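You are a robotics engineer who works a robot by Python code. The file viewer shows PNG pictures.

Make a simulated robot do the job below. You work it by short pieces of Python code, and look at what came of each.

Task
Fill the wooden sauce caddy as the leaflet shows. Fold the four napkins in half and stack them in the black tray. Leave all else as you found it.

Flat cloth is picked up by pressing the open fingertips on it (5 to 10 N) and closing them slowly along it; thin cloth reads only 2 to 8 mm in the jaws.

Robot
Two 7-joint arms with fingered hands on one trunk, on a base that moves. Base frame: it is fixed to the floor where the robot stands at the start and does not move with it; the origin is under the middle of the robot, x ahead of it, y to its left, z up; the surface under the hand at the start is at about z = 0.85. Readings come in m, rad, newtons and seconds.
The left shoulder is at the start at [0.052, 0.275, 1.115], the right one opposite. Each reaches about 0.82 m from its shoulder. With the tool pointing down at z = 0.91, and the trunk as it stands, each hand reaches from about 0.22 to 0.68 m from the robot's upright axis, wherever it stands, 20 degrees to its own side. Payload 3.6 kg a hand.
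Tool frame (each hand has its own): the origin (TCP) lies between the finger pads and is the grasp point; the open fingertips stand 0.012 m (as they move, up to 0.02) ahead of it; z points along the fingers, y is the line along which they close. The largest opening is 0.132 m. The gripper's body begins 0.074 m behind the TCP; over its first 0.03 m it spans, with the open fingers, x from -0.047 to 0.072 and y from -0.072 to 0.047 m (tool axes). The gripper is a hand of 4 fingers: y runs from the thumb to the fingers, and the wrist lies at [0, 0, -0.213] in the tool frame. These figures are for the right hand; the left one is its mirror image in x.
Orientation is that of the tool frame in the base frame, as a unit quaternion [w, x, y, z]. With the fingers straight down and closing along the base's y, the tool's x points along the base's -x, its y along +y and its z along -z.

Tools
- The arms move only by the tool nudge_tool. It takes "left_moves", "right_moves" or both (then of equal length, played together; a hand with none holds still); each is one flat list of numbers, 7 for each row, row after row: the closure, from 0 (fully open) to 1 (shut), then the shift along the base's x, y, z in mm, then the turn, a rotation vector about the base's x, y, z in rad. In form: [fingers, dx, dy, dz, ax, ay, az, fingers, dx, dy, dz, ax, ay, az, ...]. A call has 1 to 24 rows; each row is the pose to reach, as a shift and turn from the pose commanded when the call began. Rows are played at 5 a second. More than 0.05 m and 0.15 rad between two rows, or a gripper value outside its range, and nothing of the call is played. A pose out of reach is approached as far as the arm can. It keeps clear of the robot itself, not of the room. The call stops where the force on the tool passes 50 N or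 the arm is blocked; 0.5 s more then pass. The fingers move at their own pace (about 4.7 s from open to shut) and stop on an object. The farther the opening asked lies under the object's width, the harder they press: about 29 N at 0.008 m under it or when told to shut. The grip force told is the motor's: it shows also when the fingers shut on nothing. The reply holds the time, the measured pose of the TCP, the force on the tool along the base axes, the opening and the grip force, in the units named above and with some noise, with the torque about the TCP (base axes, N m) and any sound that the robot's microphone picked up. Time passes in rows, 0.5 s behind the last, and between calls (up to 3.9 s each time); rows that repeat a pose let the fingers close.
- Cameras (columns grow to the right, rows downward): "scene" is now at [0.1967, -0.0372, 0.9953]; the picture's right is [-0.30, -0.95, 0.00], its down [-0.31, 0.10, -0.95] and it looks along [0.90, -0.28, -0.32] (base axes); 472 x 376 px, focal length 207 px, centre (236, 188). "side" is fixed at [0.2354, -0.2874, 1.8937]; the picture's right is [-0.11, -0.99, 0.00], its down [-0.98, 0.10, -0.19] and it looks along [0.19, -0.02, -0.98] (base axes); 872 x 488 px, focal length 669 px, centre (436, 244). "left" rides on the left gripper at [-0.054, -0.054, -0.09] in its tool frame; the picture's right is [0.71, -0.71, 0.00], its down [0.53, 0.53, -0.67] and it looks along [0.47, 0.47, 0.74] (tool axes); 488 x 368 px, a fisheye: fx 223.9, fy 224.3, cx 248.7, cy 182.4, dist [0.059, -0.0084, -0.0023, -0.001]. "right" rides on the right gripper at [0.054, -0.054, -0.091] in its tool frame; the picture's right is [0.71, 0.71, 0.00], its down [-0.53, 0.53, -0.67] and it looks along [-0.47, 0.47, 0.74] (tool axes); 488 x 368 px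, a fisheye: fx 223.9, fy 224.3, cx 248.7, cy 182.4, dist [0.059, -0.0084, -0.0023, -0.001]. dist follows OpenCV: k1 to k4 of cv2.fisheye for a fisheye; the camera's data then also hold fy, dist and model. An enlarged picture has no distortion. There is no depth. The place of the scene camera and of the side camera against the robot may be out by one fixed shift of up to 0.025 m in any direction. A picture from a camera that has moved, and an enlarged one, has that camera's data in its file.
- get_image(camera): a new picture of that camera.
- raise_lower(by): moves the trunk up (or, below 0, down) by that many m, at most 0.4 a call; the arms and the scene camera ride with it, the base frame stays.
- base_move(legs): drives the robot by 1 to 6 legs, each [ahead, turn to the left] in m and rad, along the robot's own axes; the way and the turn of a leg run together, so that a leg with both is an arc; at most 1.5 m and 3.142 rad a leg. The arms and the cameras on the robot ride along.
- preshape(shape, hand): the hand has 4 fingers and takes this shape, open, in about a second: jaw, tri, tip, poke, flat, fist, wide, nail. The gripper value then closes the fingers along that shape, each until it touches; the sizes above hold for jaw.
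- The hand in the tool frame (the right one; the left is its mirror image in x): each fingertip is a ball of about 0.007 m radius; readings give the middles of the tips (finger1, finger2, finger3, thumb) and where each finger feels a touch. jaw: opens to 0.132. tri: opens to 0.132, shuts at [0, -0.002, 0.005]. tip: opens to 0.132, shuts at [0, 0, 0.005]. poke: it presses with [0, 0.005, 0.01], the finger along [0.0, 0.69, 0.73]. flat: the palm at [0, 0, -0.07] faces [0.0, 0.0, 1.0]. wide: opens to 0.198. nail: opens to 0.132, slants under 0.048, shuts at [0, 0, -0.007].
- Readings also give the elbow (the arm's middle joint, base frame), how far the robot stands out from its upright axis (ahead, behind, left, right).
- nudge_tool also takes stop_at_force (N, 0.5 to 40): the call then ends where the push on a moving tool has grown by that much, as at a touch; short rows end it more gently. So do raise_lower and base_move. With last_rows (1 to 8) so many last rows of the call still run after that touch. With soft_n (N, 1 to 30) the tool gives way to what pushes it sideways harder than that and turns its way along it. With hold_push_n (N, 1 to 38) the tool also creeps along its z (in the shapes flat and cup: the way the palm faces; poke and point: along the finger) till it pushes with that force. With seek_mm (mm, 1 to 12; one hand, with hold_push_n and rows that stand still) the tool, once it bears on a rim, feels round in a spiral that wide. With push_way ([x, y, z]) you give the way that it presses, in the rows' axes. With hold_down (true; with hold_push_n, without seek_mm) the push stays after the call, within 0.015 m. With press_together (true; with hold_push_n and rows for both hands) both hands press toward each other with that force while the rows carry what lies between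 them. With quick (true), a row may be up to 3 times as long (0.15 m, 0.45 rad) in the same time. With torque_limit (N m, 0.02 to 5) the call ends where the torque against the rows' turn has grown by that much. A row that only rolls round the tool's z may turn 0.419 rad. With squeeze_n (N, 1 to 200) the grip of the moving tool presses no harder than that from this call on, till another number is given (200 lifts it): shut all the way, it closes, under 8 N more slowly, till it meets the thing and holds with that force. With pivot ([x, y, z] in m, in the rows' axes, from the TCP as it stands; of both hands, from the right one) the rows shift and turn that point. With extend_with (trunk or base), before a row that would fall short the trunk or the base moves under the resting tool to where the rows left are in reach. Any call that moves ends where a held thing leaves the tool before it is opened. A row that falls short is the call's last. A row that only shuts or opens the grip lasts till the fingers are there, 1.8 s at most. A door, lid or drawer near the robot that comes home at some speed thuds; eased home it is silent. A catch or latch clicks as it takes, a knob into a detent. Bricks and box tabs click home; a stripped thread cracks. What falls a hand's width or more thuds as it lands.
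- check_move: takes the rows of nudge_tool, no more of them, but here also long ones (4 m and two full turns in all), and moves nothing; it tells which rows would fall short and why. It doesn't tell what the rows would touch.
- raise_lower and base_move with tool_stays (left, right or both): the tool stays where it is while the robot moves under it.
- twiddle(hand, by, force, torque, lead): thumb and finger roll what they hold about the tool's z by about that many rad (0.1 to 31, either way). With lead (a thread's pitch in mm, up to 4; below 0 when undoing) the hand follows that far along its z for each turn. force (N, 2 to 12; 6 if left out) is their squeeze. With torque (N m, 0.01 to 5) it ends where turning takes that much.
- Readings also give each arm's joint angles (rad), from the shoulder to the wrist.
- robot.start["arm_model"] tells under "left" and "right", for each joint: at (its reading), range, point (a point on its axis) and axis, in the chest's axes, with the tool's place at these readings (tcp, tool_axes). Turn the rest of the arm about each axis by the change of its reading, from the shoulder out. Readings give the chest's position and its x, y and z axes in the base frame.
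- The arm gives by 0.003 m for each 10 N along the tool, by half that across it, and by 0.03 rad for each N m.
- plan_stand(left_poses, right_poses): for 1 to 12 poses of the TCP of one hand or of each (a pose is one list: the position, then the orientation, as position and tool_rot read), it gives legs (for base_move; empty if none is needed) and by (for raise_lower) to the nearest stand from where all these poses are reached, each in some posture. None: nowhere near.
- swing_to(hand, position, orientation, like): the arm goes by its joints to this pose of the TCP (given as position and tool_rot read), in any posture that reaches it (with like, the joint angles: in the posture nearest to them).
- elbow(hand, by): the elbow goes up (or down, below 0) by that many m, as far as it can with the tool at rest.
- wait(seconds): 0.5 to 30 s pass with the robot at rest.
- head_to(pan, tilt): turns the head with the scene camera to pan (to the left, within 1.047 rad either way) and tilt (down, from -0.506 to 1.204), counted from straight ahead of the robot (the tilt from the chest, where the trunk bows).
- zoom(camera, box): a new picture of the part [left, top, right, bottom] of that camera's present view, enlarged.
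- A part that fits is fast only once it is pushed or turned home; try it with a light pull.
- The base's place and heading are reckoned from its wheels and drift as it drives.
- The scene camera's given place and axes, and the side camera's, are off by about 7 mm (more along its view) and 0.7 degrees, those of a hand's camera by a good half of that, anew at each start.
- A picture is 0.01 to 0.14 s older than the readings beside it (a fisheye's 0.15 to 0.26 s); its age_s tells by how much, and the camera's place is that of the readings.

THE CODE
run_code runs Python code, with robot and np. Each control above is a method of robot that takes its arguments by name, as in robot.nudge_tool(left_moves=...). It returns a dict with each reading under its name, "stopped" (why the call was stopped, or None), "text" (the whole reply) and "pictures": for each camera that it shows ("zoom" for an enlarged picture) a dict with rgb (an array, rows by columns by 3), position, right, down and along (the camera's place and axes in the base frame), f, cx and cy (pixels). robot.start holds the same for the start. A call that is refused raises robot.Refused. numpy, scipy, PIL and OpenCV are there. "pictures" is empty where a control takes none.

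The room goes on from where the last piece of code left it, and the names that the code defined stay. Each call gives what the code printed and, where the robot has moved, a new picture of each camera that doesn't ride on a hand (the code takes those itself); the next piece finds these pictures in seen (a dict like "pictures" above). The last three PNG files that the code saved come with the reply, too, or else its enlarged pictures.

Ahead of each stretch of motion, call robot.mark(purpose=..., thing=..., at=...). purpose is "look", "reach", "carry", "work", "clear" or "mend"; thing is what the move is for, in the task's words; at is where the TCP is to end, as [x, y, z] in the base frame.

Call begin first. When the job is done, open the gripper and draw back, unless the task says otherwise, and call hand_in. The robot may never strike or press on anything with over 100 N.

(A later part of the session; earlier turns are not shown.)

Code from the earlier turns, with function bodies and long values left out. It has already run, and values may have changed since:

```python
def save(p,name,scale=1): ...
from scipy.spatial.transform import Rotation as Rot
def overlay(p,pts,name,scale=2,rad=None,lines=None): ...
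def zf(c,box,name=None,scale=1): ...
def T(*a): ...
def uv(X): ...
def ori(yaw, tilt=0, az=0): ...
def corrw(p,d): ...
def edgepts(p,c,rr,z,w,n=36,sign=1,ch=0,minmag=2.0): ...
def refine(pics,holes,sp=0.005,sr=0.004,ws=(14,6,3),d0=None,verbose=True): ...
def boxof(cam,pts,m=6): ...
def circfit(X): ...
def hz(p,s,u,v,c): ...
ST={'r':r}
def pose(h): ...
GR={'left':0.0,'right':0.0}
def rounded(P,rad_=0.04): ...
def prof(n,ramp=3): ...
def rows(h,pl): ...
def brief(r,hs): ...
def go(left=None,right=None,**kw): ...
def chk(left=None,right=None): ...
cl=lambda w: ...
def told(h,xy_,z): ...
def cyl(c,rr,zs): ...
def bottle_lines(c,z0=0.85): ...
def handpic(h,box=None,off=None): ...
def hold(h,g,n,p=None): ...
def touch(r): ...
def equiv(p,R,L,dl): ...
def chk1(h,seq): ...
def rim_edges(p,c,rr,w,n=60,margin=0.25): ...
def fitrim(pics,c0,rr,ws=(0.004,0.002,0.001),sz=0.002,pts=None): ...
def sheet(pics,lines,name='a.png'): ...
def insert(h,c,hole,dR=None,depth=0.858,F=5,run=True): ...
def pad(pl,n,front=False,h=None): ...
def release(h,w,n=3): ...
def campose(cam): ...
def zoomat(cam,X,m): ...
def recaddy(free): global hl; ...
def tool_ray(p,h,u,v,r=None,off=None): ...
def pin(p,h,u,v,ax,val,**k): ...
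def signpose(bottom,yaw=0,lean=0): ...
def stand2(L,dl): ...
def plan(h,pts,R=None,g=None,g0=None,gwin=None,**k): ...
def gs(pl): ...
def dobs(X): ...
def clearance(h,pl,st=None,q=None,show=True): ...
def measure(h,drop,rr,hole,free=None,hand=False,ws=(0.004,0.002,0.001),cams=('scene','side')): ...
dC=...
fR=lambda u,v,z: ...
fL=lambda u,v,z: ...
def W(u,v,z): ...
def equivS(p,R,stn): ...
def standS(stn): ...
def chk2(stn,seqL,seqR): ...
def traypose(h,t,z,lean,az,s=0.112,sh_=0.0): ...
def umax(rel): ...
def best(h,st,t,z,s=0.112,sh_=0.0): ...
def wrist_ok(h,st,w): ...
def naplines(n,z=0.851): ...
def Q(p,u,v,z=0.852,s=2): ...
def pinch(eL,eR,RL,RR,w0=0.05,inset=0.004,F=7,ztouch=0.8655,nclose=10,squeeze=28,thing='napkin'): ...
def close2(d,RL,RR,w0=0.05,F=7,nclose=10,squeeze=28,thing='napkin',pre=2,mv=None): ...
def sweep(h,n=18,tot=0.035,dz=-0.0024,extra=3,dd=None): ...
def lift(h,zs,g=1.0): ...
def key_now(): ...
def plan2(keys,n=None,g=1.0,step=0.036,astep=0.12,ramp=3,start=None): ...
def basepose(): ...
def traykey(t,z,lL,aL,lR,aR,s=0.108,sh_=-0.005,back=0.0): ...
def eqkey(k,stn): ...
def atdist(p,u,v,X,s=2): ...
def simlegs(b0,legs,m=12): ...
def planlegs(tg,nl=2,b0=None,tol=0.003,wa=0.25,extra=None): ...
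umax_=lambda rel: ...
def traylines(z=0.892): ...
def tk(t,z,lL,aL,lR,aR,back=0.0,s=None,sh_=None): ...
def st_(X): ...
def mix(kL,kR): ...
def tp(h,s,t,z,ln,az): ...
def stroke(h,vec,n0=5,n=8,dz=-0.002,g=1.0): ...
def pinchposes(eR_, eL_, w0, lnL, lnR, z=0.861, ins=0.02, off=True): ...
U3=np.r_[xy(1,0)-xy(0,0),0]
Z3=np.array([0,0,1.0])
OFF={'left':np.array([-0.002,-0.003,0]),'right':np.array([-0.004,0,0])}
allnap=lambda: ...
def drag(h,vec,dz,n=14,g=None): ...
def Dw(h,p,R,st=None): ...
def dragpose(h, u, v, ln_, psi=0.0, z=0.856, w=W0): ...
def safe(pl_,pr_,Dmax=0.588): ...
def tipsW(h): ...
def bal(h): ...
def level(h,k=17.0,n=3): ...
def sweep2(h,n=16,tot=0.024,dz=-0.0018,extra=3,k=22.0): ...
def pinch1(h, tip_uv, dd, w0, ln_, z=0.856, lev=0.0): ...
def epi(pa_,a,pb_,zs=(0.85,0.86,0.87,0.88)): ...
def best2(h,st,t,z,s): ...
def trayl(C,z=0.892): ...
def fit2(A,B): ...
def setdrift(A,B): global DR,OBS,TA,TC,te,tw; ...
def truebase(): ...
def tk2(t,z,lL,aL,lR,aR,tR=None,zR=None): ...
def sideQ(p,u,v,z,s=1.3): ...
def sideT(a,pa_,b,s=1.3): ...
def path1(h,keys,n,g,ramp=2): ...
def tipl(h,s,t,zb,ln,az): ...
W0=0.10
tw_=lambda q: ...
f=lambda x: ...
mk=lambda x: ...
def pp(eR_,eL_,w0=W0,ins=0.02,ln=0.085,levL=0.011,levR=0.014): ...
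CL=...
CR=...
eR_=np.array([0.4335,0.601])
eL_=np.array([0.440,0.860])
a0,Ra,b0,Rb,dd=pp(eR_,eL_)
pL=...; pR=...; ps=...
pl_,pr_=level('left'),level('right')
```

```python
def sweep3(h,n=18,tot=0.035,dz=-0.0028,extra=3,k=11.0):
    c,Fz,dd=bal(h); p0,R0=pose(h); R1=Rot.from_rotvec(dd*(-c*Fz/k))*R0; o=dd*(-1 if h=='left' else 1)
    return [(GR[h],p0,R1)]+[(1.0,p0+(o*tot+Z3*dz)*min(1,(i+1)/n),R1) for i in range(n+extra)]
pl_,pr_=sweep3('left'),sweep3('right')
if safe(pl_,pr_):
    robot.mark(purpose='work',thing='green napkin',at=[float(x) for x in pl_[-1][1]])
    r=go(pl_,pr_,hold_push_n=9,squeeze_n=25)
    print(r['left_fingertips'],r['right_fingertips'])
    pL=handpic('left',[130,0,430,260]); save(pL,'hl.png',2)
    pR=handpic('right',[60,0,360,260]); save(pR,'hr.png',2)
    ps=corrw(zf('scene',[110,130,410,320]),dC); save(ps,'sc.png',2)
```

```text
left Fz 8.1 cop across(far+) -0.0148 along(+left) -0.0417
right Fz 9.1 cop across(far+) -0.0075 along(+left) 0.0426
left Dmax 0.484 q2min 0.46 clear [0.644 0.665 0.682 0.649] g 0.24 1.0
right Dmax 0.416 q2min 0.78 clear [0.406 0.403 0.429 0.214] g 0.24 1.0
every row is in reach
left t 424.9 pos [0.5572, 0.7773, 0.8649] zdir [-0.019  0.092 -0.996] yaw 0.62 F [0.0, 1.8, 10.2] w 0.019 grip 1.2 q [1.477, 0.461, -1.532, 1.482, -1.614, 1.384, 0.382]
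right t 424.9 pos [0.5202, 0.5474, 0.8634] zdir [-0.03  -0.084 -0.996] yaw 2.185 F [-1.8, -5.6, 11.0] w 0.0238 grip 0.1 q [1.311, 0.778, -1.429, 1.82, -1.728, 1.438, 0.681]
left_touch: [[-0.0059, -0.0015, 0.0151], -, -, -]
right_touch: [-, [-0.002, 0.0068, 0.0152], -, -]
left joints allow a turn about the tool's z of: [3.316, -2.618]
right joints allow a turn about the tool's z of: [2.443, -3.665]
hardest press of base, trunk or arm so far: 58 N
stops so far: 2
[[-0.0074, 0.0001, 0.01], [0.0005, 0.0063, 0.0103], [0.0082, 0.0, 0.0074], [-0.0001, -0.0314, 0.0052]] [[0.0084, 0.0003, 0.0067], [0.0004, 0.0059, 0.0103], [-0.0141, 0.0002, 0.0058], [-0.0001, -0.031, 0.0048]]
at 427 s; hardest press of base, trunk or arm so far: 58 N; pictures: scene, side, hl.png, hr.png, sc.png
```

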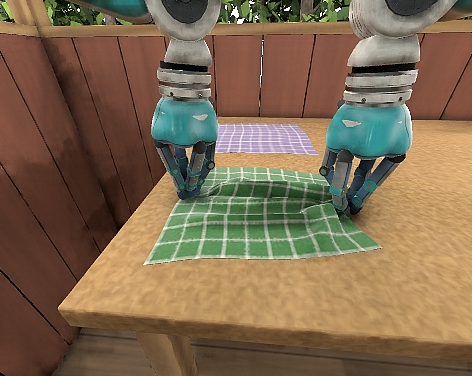

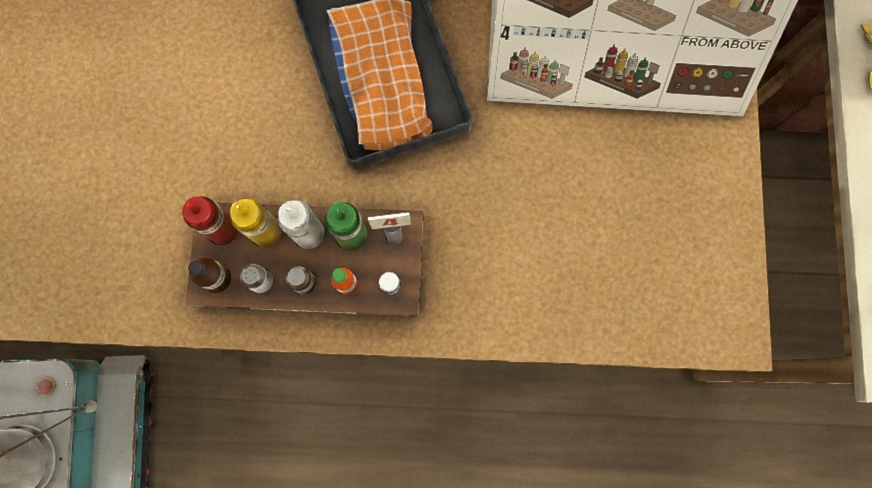

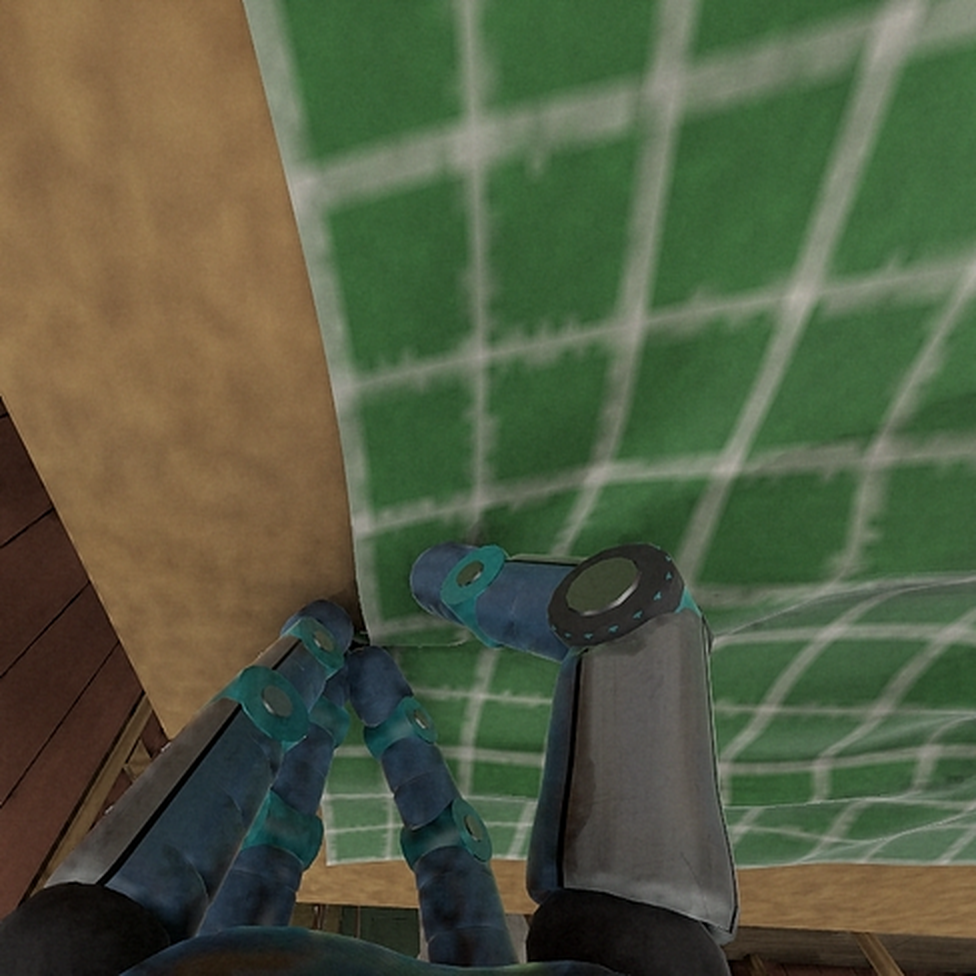

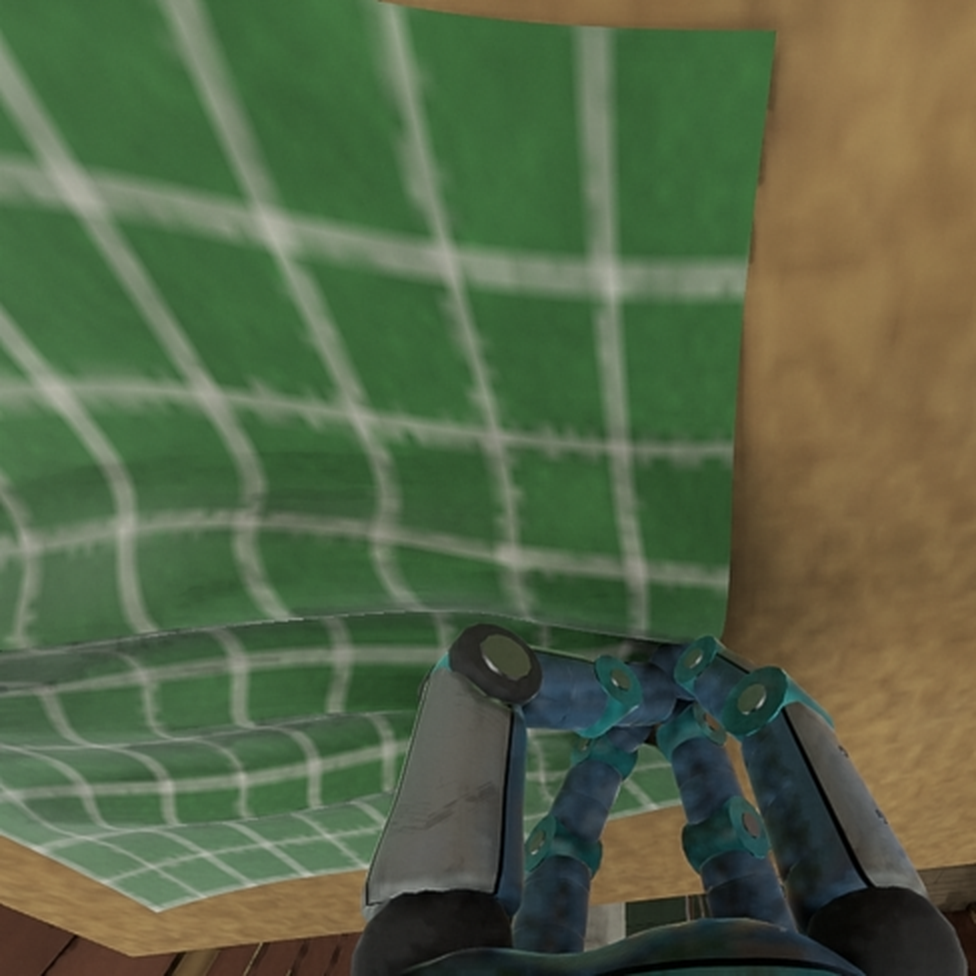

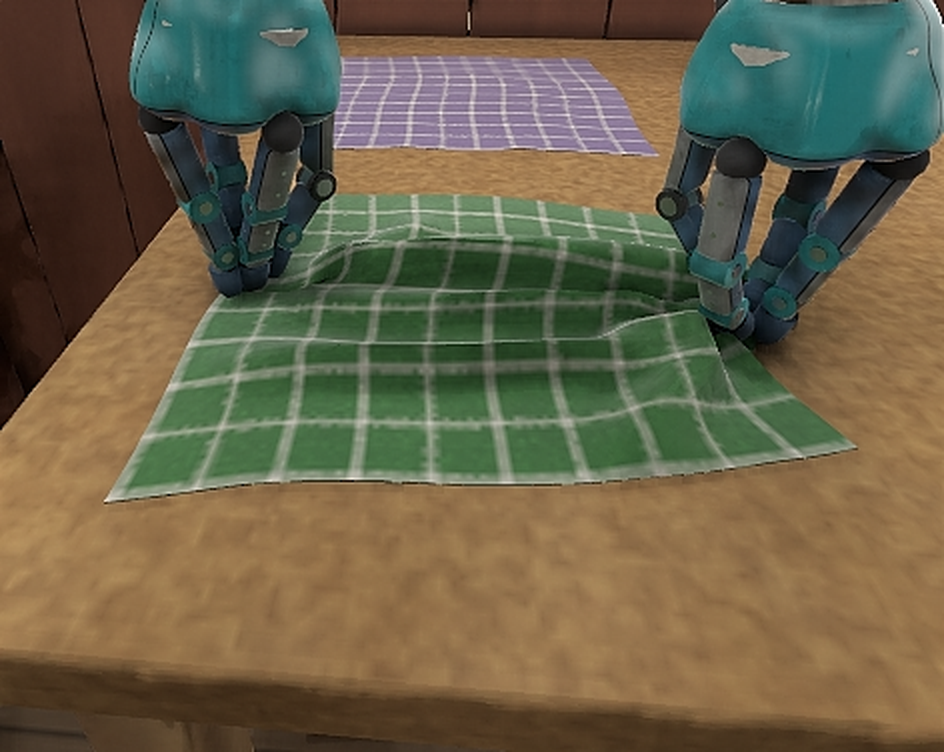

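```python
r=robot.wait(seconds=0.5); ST['r']=r; brief(r,['left','right']); print(r['left_fingertips'],r['right_fingertips'])
pL=handpic('left',[190,100,340,240]); save(pL,'hl.png',2)
p1=corrw(zf('scene',[150,160,260,250]),dC); save(p1,'s1.png',2)
p2=corrw(zf('scene',[280,165,390,255]),dC); save(p2,'s2.png',2)
```

```text
left t 427.3 pos [0.5563, 0.7779, 0.8647] zdir [-0.025  0.093 -0.995] yaw 0.616 F [-2.1, 2.4, 10.8] w 0.0 grip 24.9 q [1.477, 0.459, -1.531, 1.48, -1.609, 1.388, 0.377]
right t 427.3 pos [0.52, 0.5496, 0.8635] zdir [-0.031 -0.076 -0.997] yaw 2.186 F [-0.6, 0.1, 8.7] w 0.0054 grip 25.3 q [1.309, 0.777, -1.428, 1.824, -1.73, 1.433, 0.682]
hardest press of base, trunk or arm so far: 58 N
stops so far: 2
[[-0.0047, -0.0006, 0.0094], [-0.0007, 0.0075, 0.0098], [0.0013, -0.0001, 0.0077], [-0.0002, -0.0074, 0.0075]] [[0.0011, 0.0, 0.0081], [0.0004, 0.0059, 0.0103], [-0.0112, -0.0005, 0.0062], [0.0002, -0.006, 0.0001]]
at 427 s; hardest press of base, trunk or arm so far: 58 N; pictures: scene, side, hl.png, s1.png, s2.png
```

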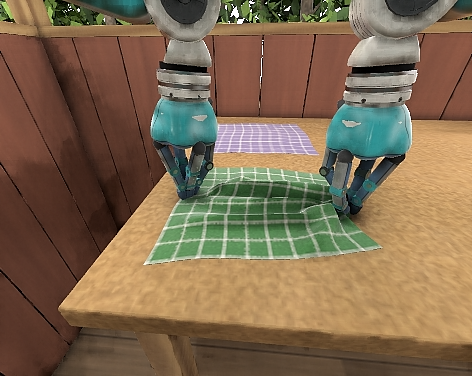

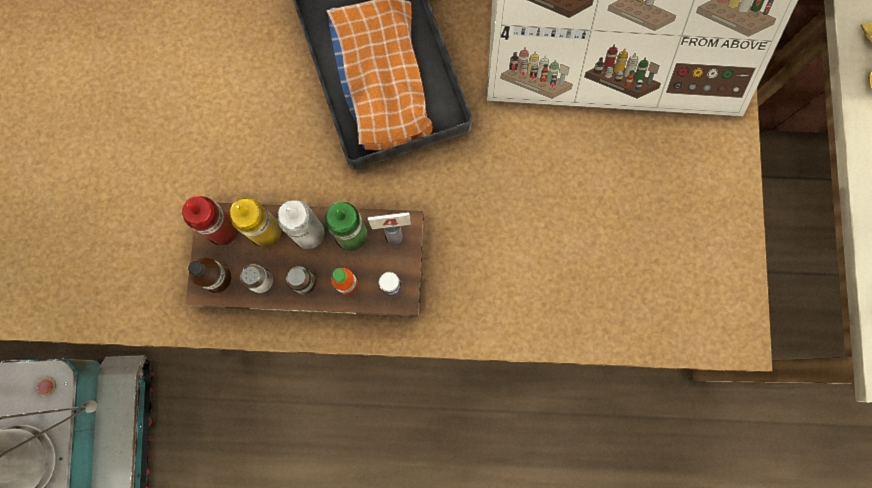

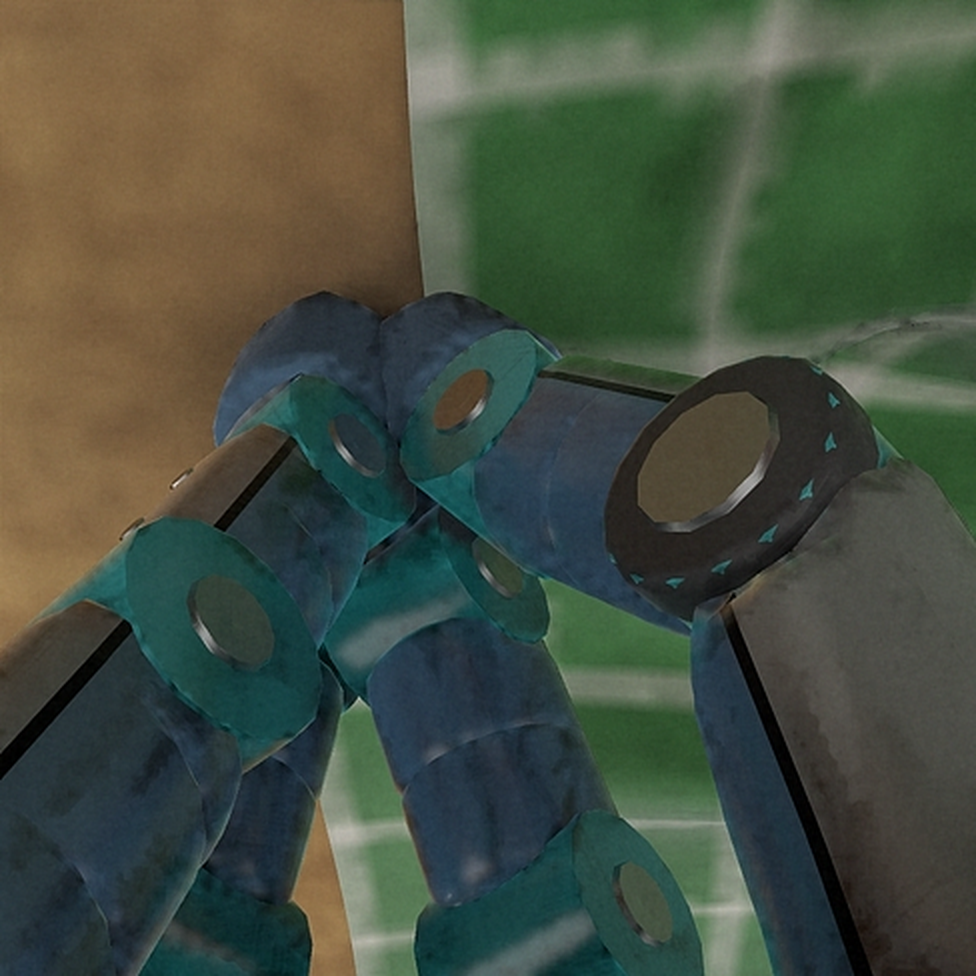

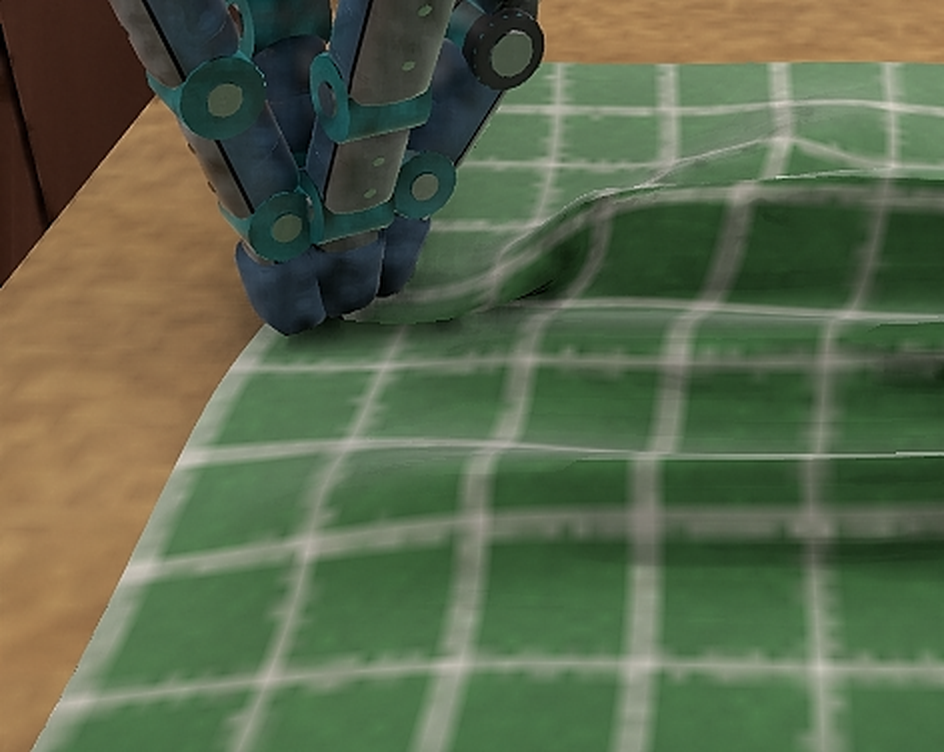

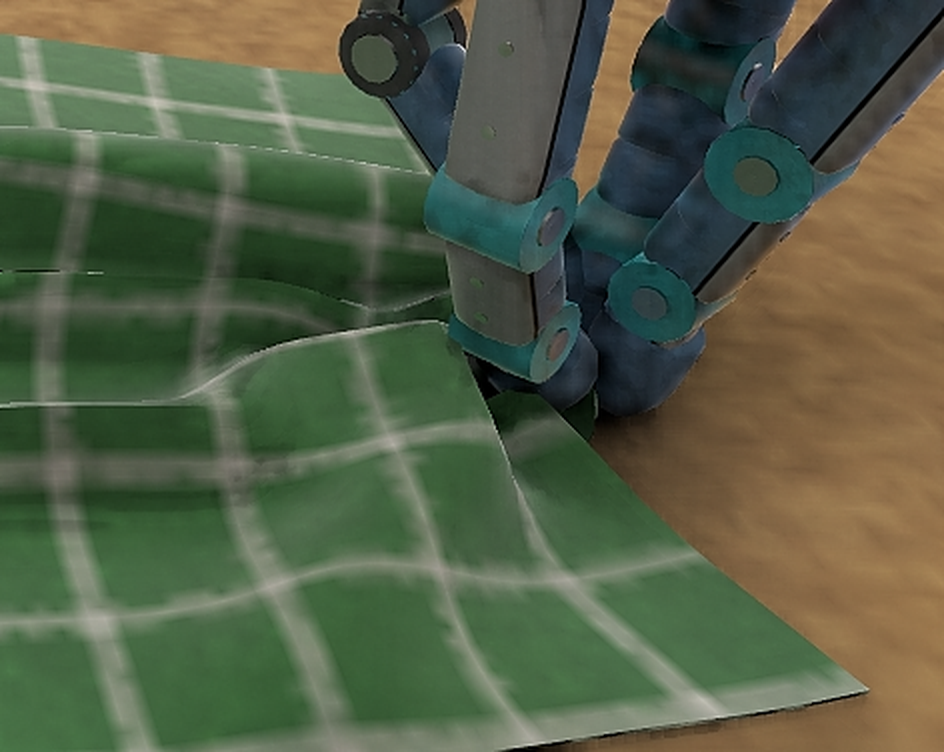

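```python
zs=[0.002,0.007,0.014,0.022,0.03]
pl_,pr_=lift('left',zs),lift('right',zs)
robot.mark(purpose='work',thing='green napkin',at=[float(x) for x in pl_[-1][1]])
r=go(pl_,pr_,squeeze_n=25)
print(r['left_fingertips'],r['right_fingertips'])
pL=handpic('left',[130,0,430,260]); save(pL,'hl.png',2)
pR=handpic('right',[60,0,360,260]); save(pR,'hr.png',2)
ps=corrw(zf('scene',[125,130,400,290]),dC); save(ps,'sc.png',2)
```

```text
left t 429.6 pos [0.5571, 0.7776, 0.8893] zdir [-0.025  0.091 -0.996] yaw 0.618 F [0.0, 0.1, 0.1] w 0.0 grip 2.7 q [1.511, 0.485, -1.504, 1.513, -1.576, 1.421, 0.386]
right t 429.6 pos [0.52, 0.5485, 0.889] zdir [-0.031 -0.078 -0.996] yaw 2.185 F [-0.2, 0.0, -0.1] w 0.0053 grip 25.1 q [1.347, 0.805, -1.398, 1.855, -1.682, 1.471, 0.689]
left joints allow a turn about the tool's z of: [3.316, -2.618]
right joints allow a turn about the tool's z of: [2.269, -3.665]
hardest press of base, trunk or arm so far: 58 N
stops so far: 2
[[-0.0074, -0.0004, 0.007], [0.0002, 0.0087, 0.0078], [0.0039, 0.0002, 0.0044], [0.0005, -0.0091, 0.0067]] [[0.0011, 0.0, 0.0081], [0.0004, 0.0059, 0.0103], [-0.0112, -0.0005, 0.0062], [0.0002, -0.006, 0.0001]]
at 430 s; hardest press of base, trunk or arm so far: 58 N; pictures: scene, side, hl.png, hr.png, sc.png
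```

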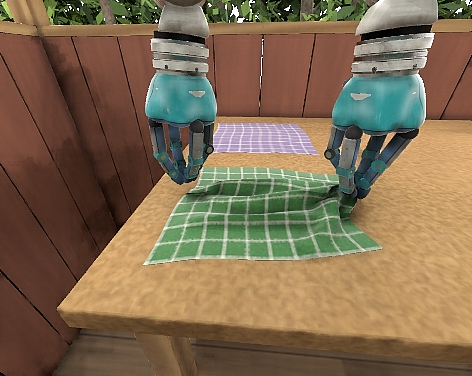

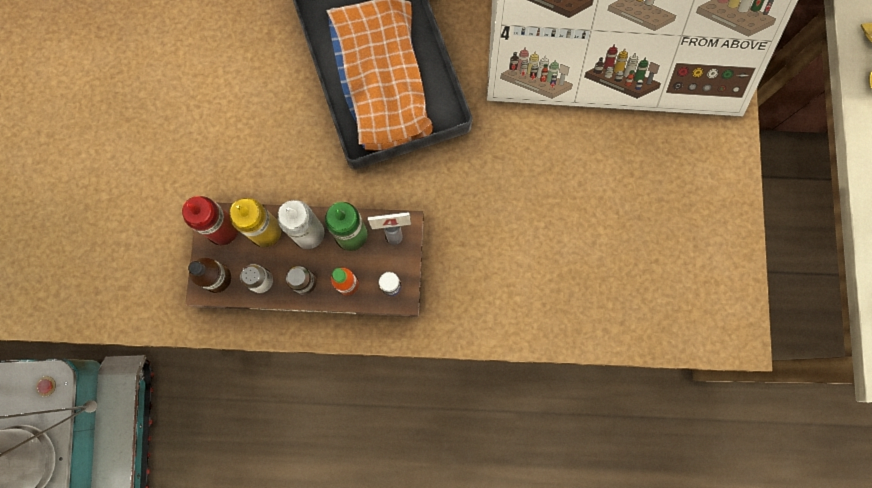

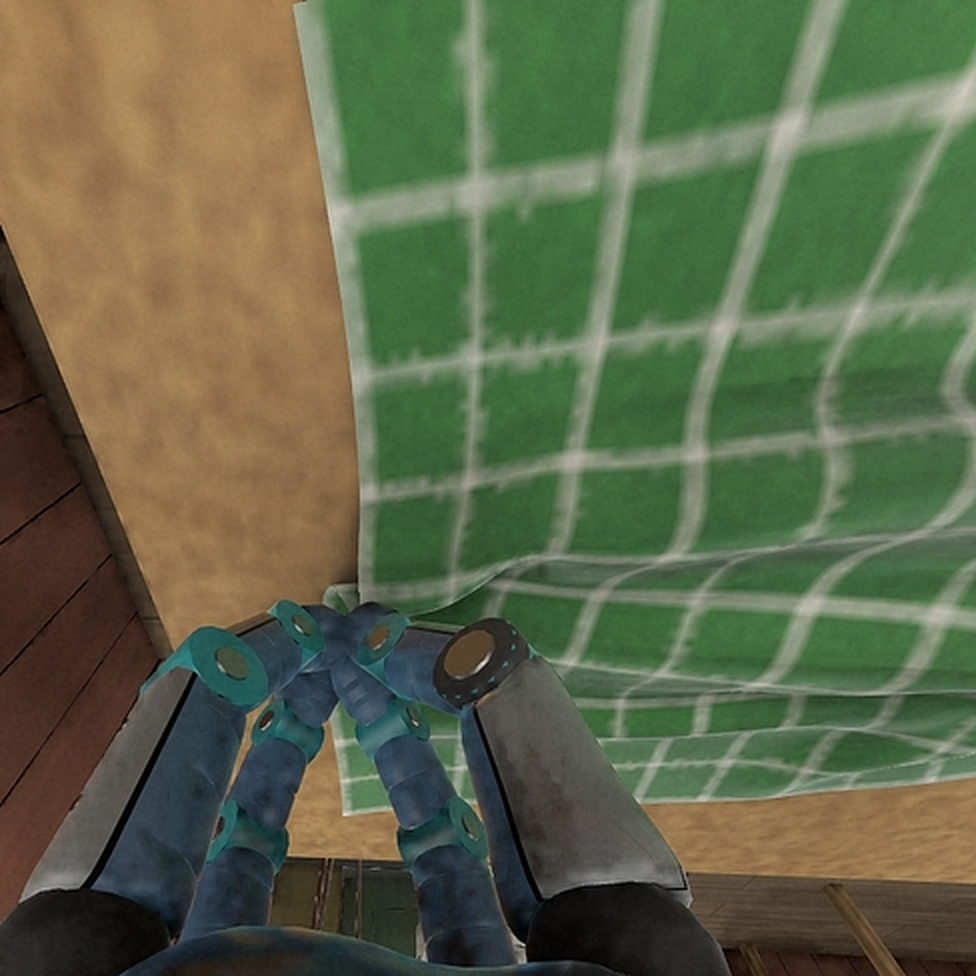

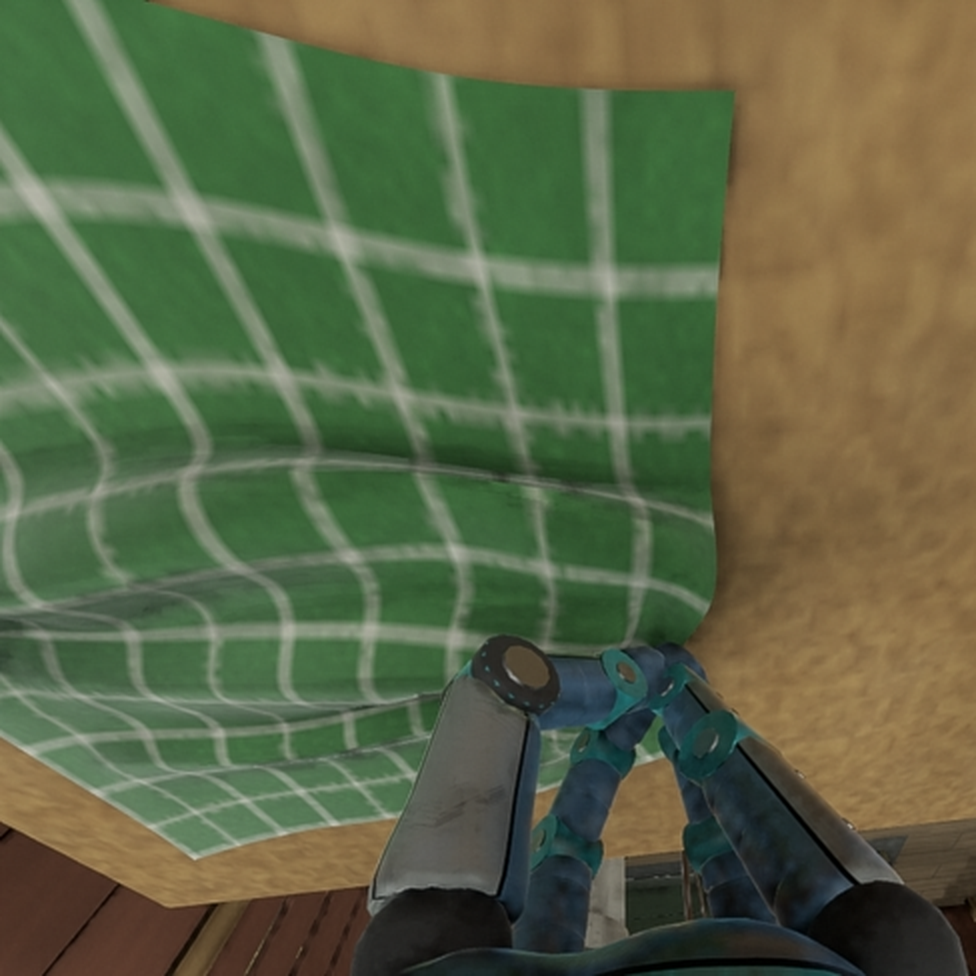

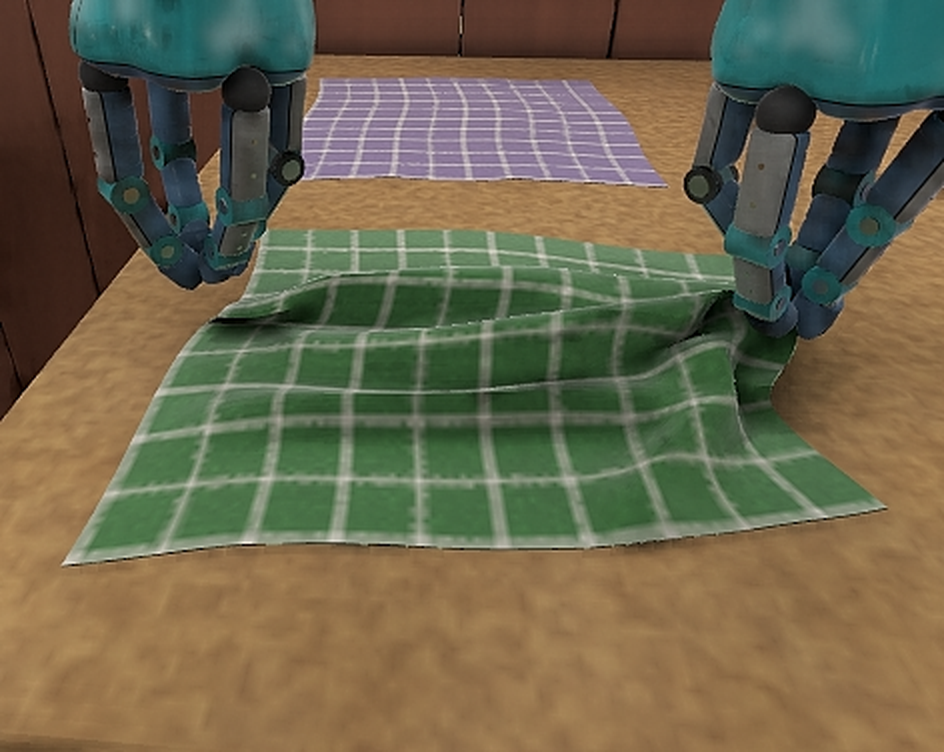

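```python
print('left edge: near corner',Q(ps,64,565,0.851).round(4),'far corner',Q(pL,293,3,0.849).round(4),Q(pL,342,816,0.849).round(4))
print('far lines',[Q(pL,*a,0.85).round(4).tolist() for a in((332,218),(355,380),(360,498),(358,597),(325,590))])
print('near lines',[Q(ps,*a,0.851).round(4).tolist() for a in((104,497),(134,440),(157,392),(178,356),(210,320),(243,300))])
p2=corrw(zf('scene',[285,165,385,250]),dC); save(p2,'s2.png',2)
pR2=handpic('right',[150,80,300,220]); save(pR2,'hr.png',2)
pL2=handpic('left',[330,110,488,250]); save(pL2,'hl.png',2)
```

```text
left edge: near corner [0.3114 0.8518] far corner [0.5409 0.8536] [0.3137 0.8524]
far lines [[0.5179, 0.8485], [0.4928, 0.8444], [0.4672, 0.8434], [0.4378, 0.844], [0.44, 0.8539]]
near lines [[0.3379, 0.852], [0.3648, 0.8536], [0.3917, 0.856], [0.4156, 0.8565], [0.4438, 0.8522], [0.4624, 0.8424]]
at 430 s; hardest press of base, trunk or arm so far: 58 N; pictures: s2.png, hr.png, hl.png
```

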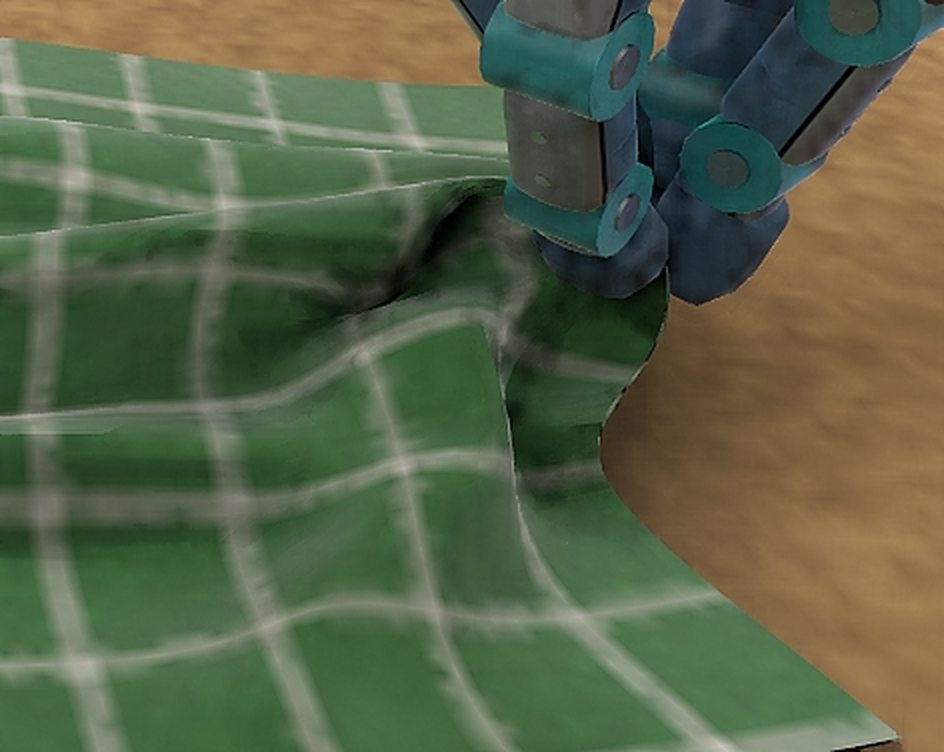

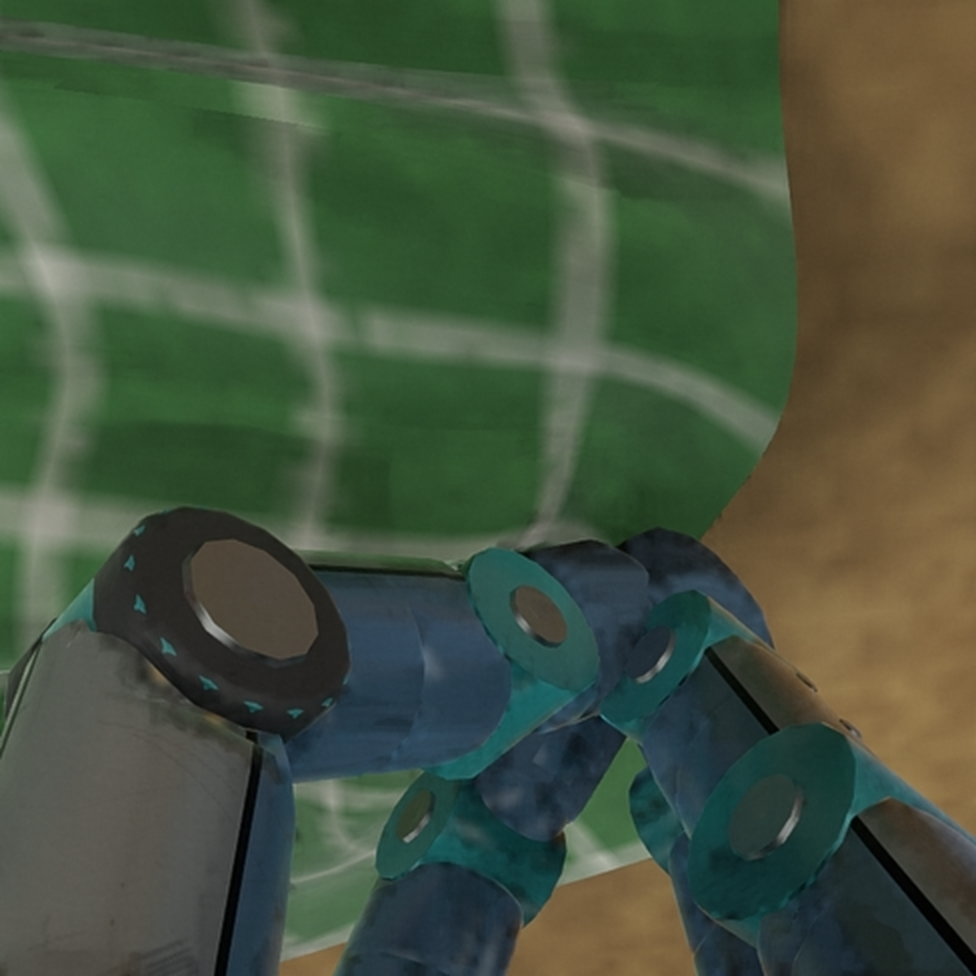

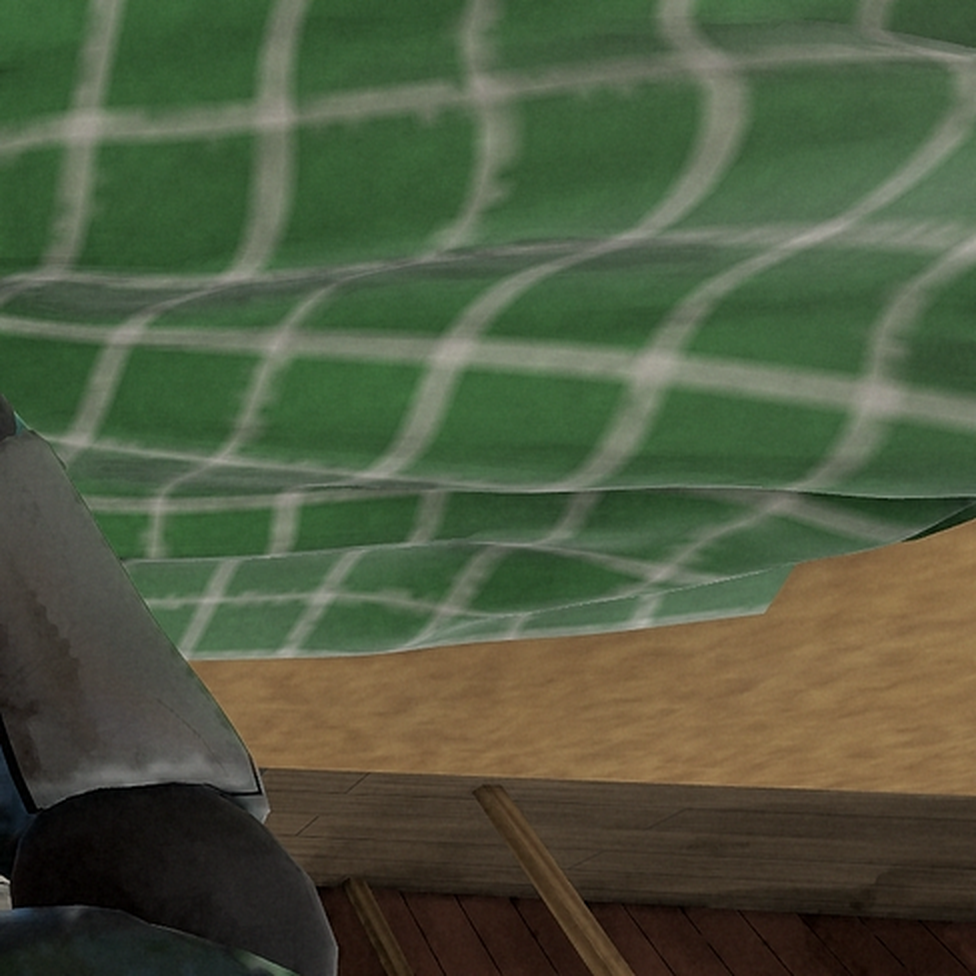

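```python
robot.mark(purpose='mend',thing='green napkin',at=[float(x) for x in pose('left')[0]])
r=robot.preshape(shape='tip',hand='left'); ST['r']=r; GR['left']=0.0; brief(r,['left','right']); print(r['left_fingertips'])
pL=handpic('left'); save(pL,'hl.png',2)
ps=campose('scene'); save(ps,'sc.png',2)
```

```text
left t 430.6 pos [0.5571, 0.7776, 0.8892] zdir [-0.025  0.091 -0.996] yaw 0.618 F [-0.2, 0.1, 0.3] w 0.132 grip 0.0 q [1.511, 0.485, -1.504, 1.513, -1.576, 1.421, 0.386]
right t 430.6 pos [0.5199, 0.5485, 0.8886] zdir [-0.031 -0.078 -0.996] yaw 2.185 F [-0.1, -0.1, -0.2] w 0.0053 grip 25.1 q [1.346, 0.803, -1.398, 1.855, -1.682, 1.471, 0.689]
hardest press of base, trunk or arm so far: 58 N
stops so far: 2
[[-0.0903, 0.0005, -0.0042], [0.0003, 0.0694, 0.0075], [0.093, -0.0002, -0.0064], [-0.0003, -0.073, 0.0054]]
at 431 s; hardest press of base, trunk or arm so far: 58 N; pictures: scene, side, hl.png, sc.png
```

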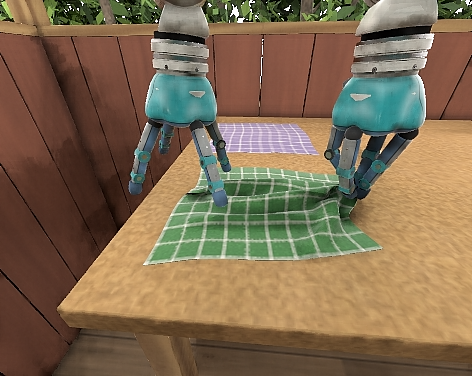

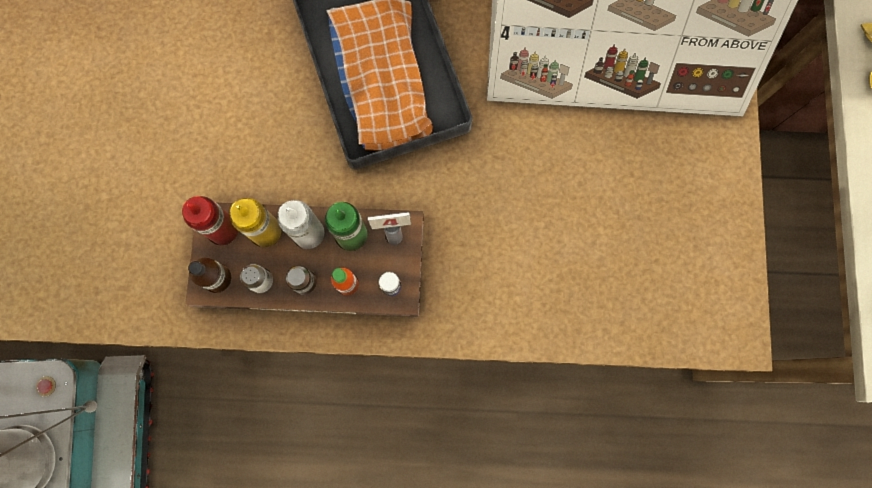

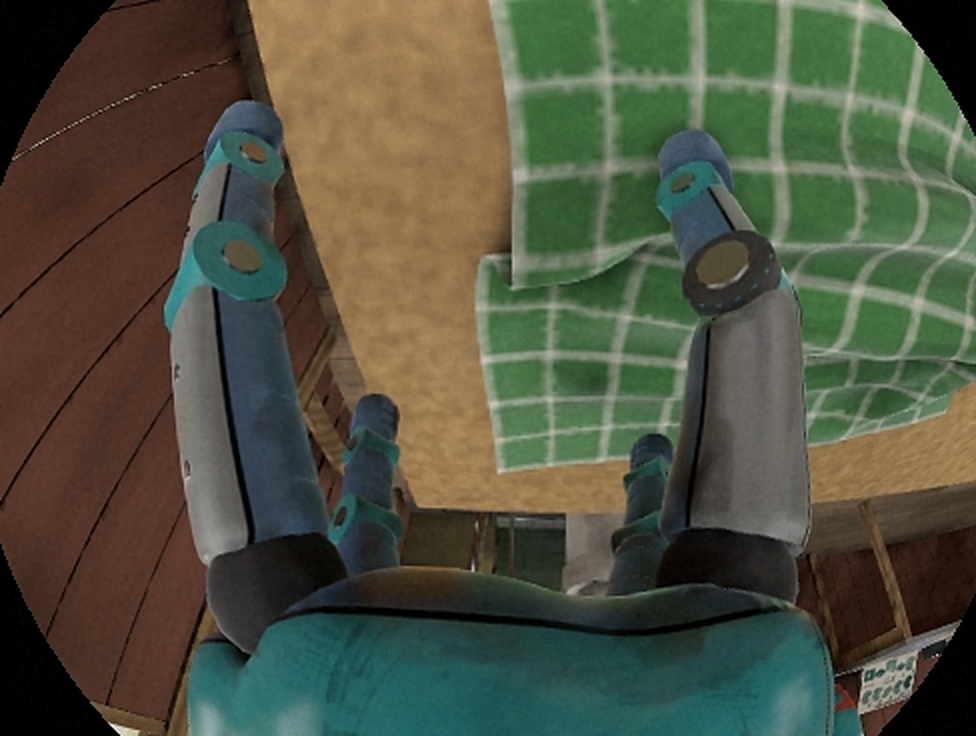

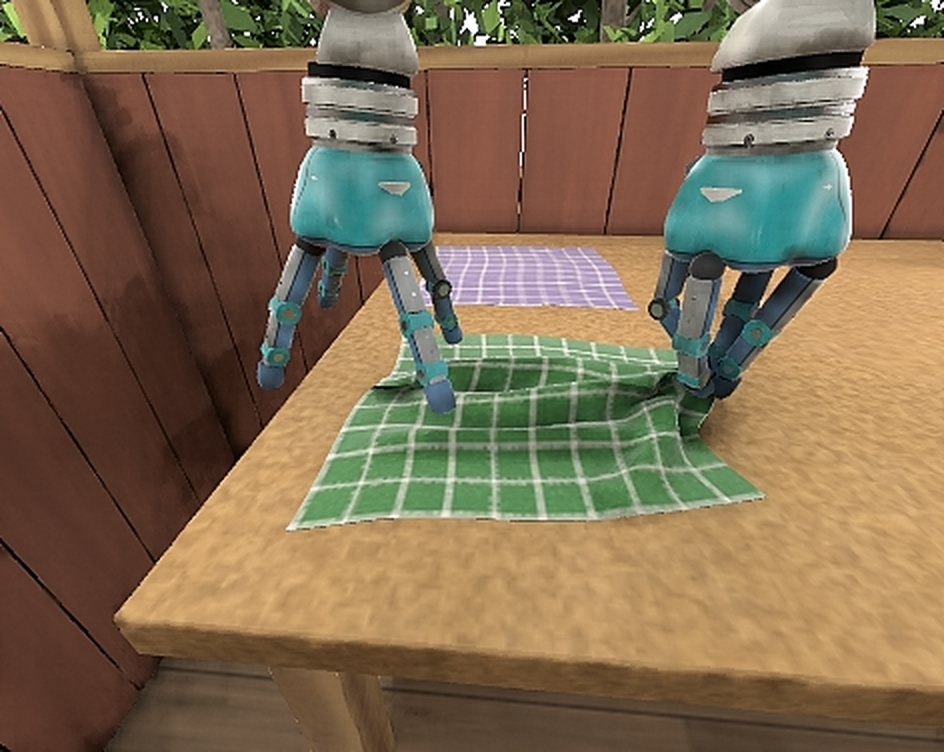

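```python
def tip2(h,c_uv,dd,ln_=0.1,lev=0.025,z=0.858):
    # thumb on the far side, finger2 on the near side; middle of the two balls at c_uv, z
    psi=np.arctan2(dd[1],dd[0]); o=dd*(1 if h=='left' else -1)
    R=Rot.from_rotvec(dd*lev)*ori(psi,ln_,np.arctan2(-o[1],-o[0]))
    return W(*c_uv,z)-R.apply([0,0,0.0075])-OFF[h],R
W1=0.046
a0,Ra=tip2('left',(0.435,0.828),dd); b0=a0-dd*0.2
print(Ra.apply([0,1,0])@U3,[round((a0+Ra.apply(t))[2],4) for t in([-0.096,0,-0.007],[0.096,0,-0.007])])
p0,R0=pose('left')
pl_=plan('left',[a0+0.03*Z3,a0+0.006*Z3],Ra,g=cl(W1),n=15,rad_=0.01,rwin=(0,0.55),ramp=2)
if safe(pl_,None):
    robot.mark(purpose='mend',thing='green napkin',at=[float(x) for x in a0])
    r=go(pl_,None); print(r['left_fingertips'])
    pL=handpic('left',[130,30,430,290]); overlay(pL,tipsW('left'),'hl.png',2)
    ps=corrw(zf('scene',[125,140,285,270]),dC); overlay(ps,tipsW('left'),'sc.png',2)
```

```text
-0.9993728455317468 [np.float64(0.8628), np.float64(0.882)]
left Dmax 0.479 q2min 0.48 clear [0.645 0.643 0.684 0.65 ] g 0.65 0.65
every row is in reach
left t 433.9 pos [0.5498, 0.762, 0.8709] zdir [-0.042 -0.093 -0.995] yaw 1.401 F [-0.6, 0.1, 0.3] w 0.0454 grip 0.0 q [1.417, 0.538, -1.457, 1.571, -1.602, 1.271, 1.154]
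left joints allow a turn about the tool's z of: [4.014, -1.745]
hardest press of base, trunk or arm so far: 58 N
stops so far: 2
[[-0.0938, -0.0002, -0.0073], [0.0005, 0.03, 0.0047], [0.093, -0.0002, -0.0064], [-0.0004, -0.0301, 0.0064]]
at 434 s; hardest press of base, trunk or arm so far: 58 N; pictures: scene, side, hl.png, sc.png
```

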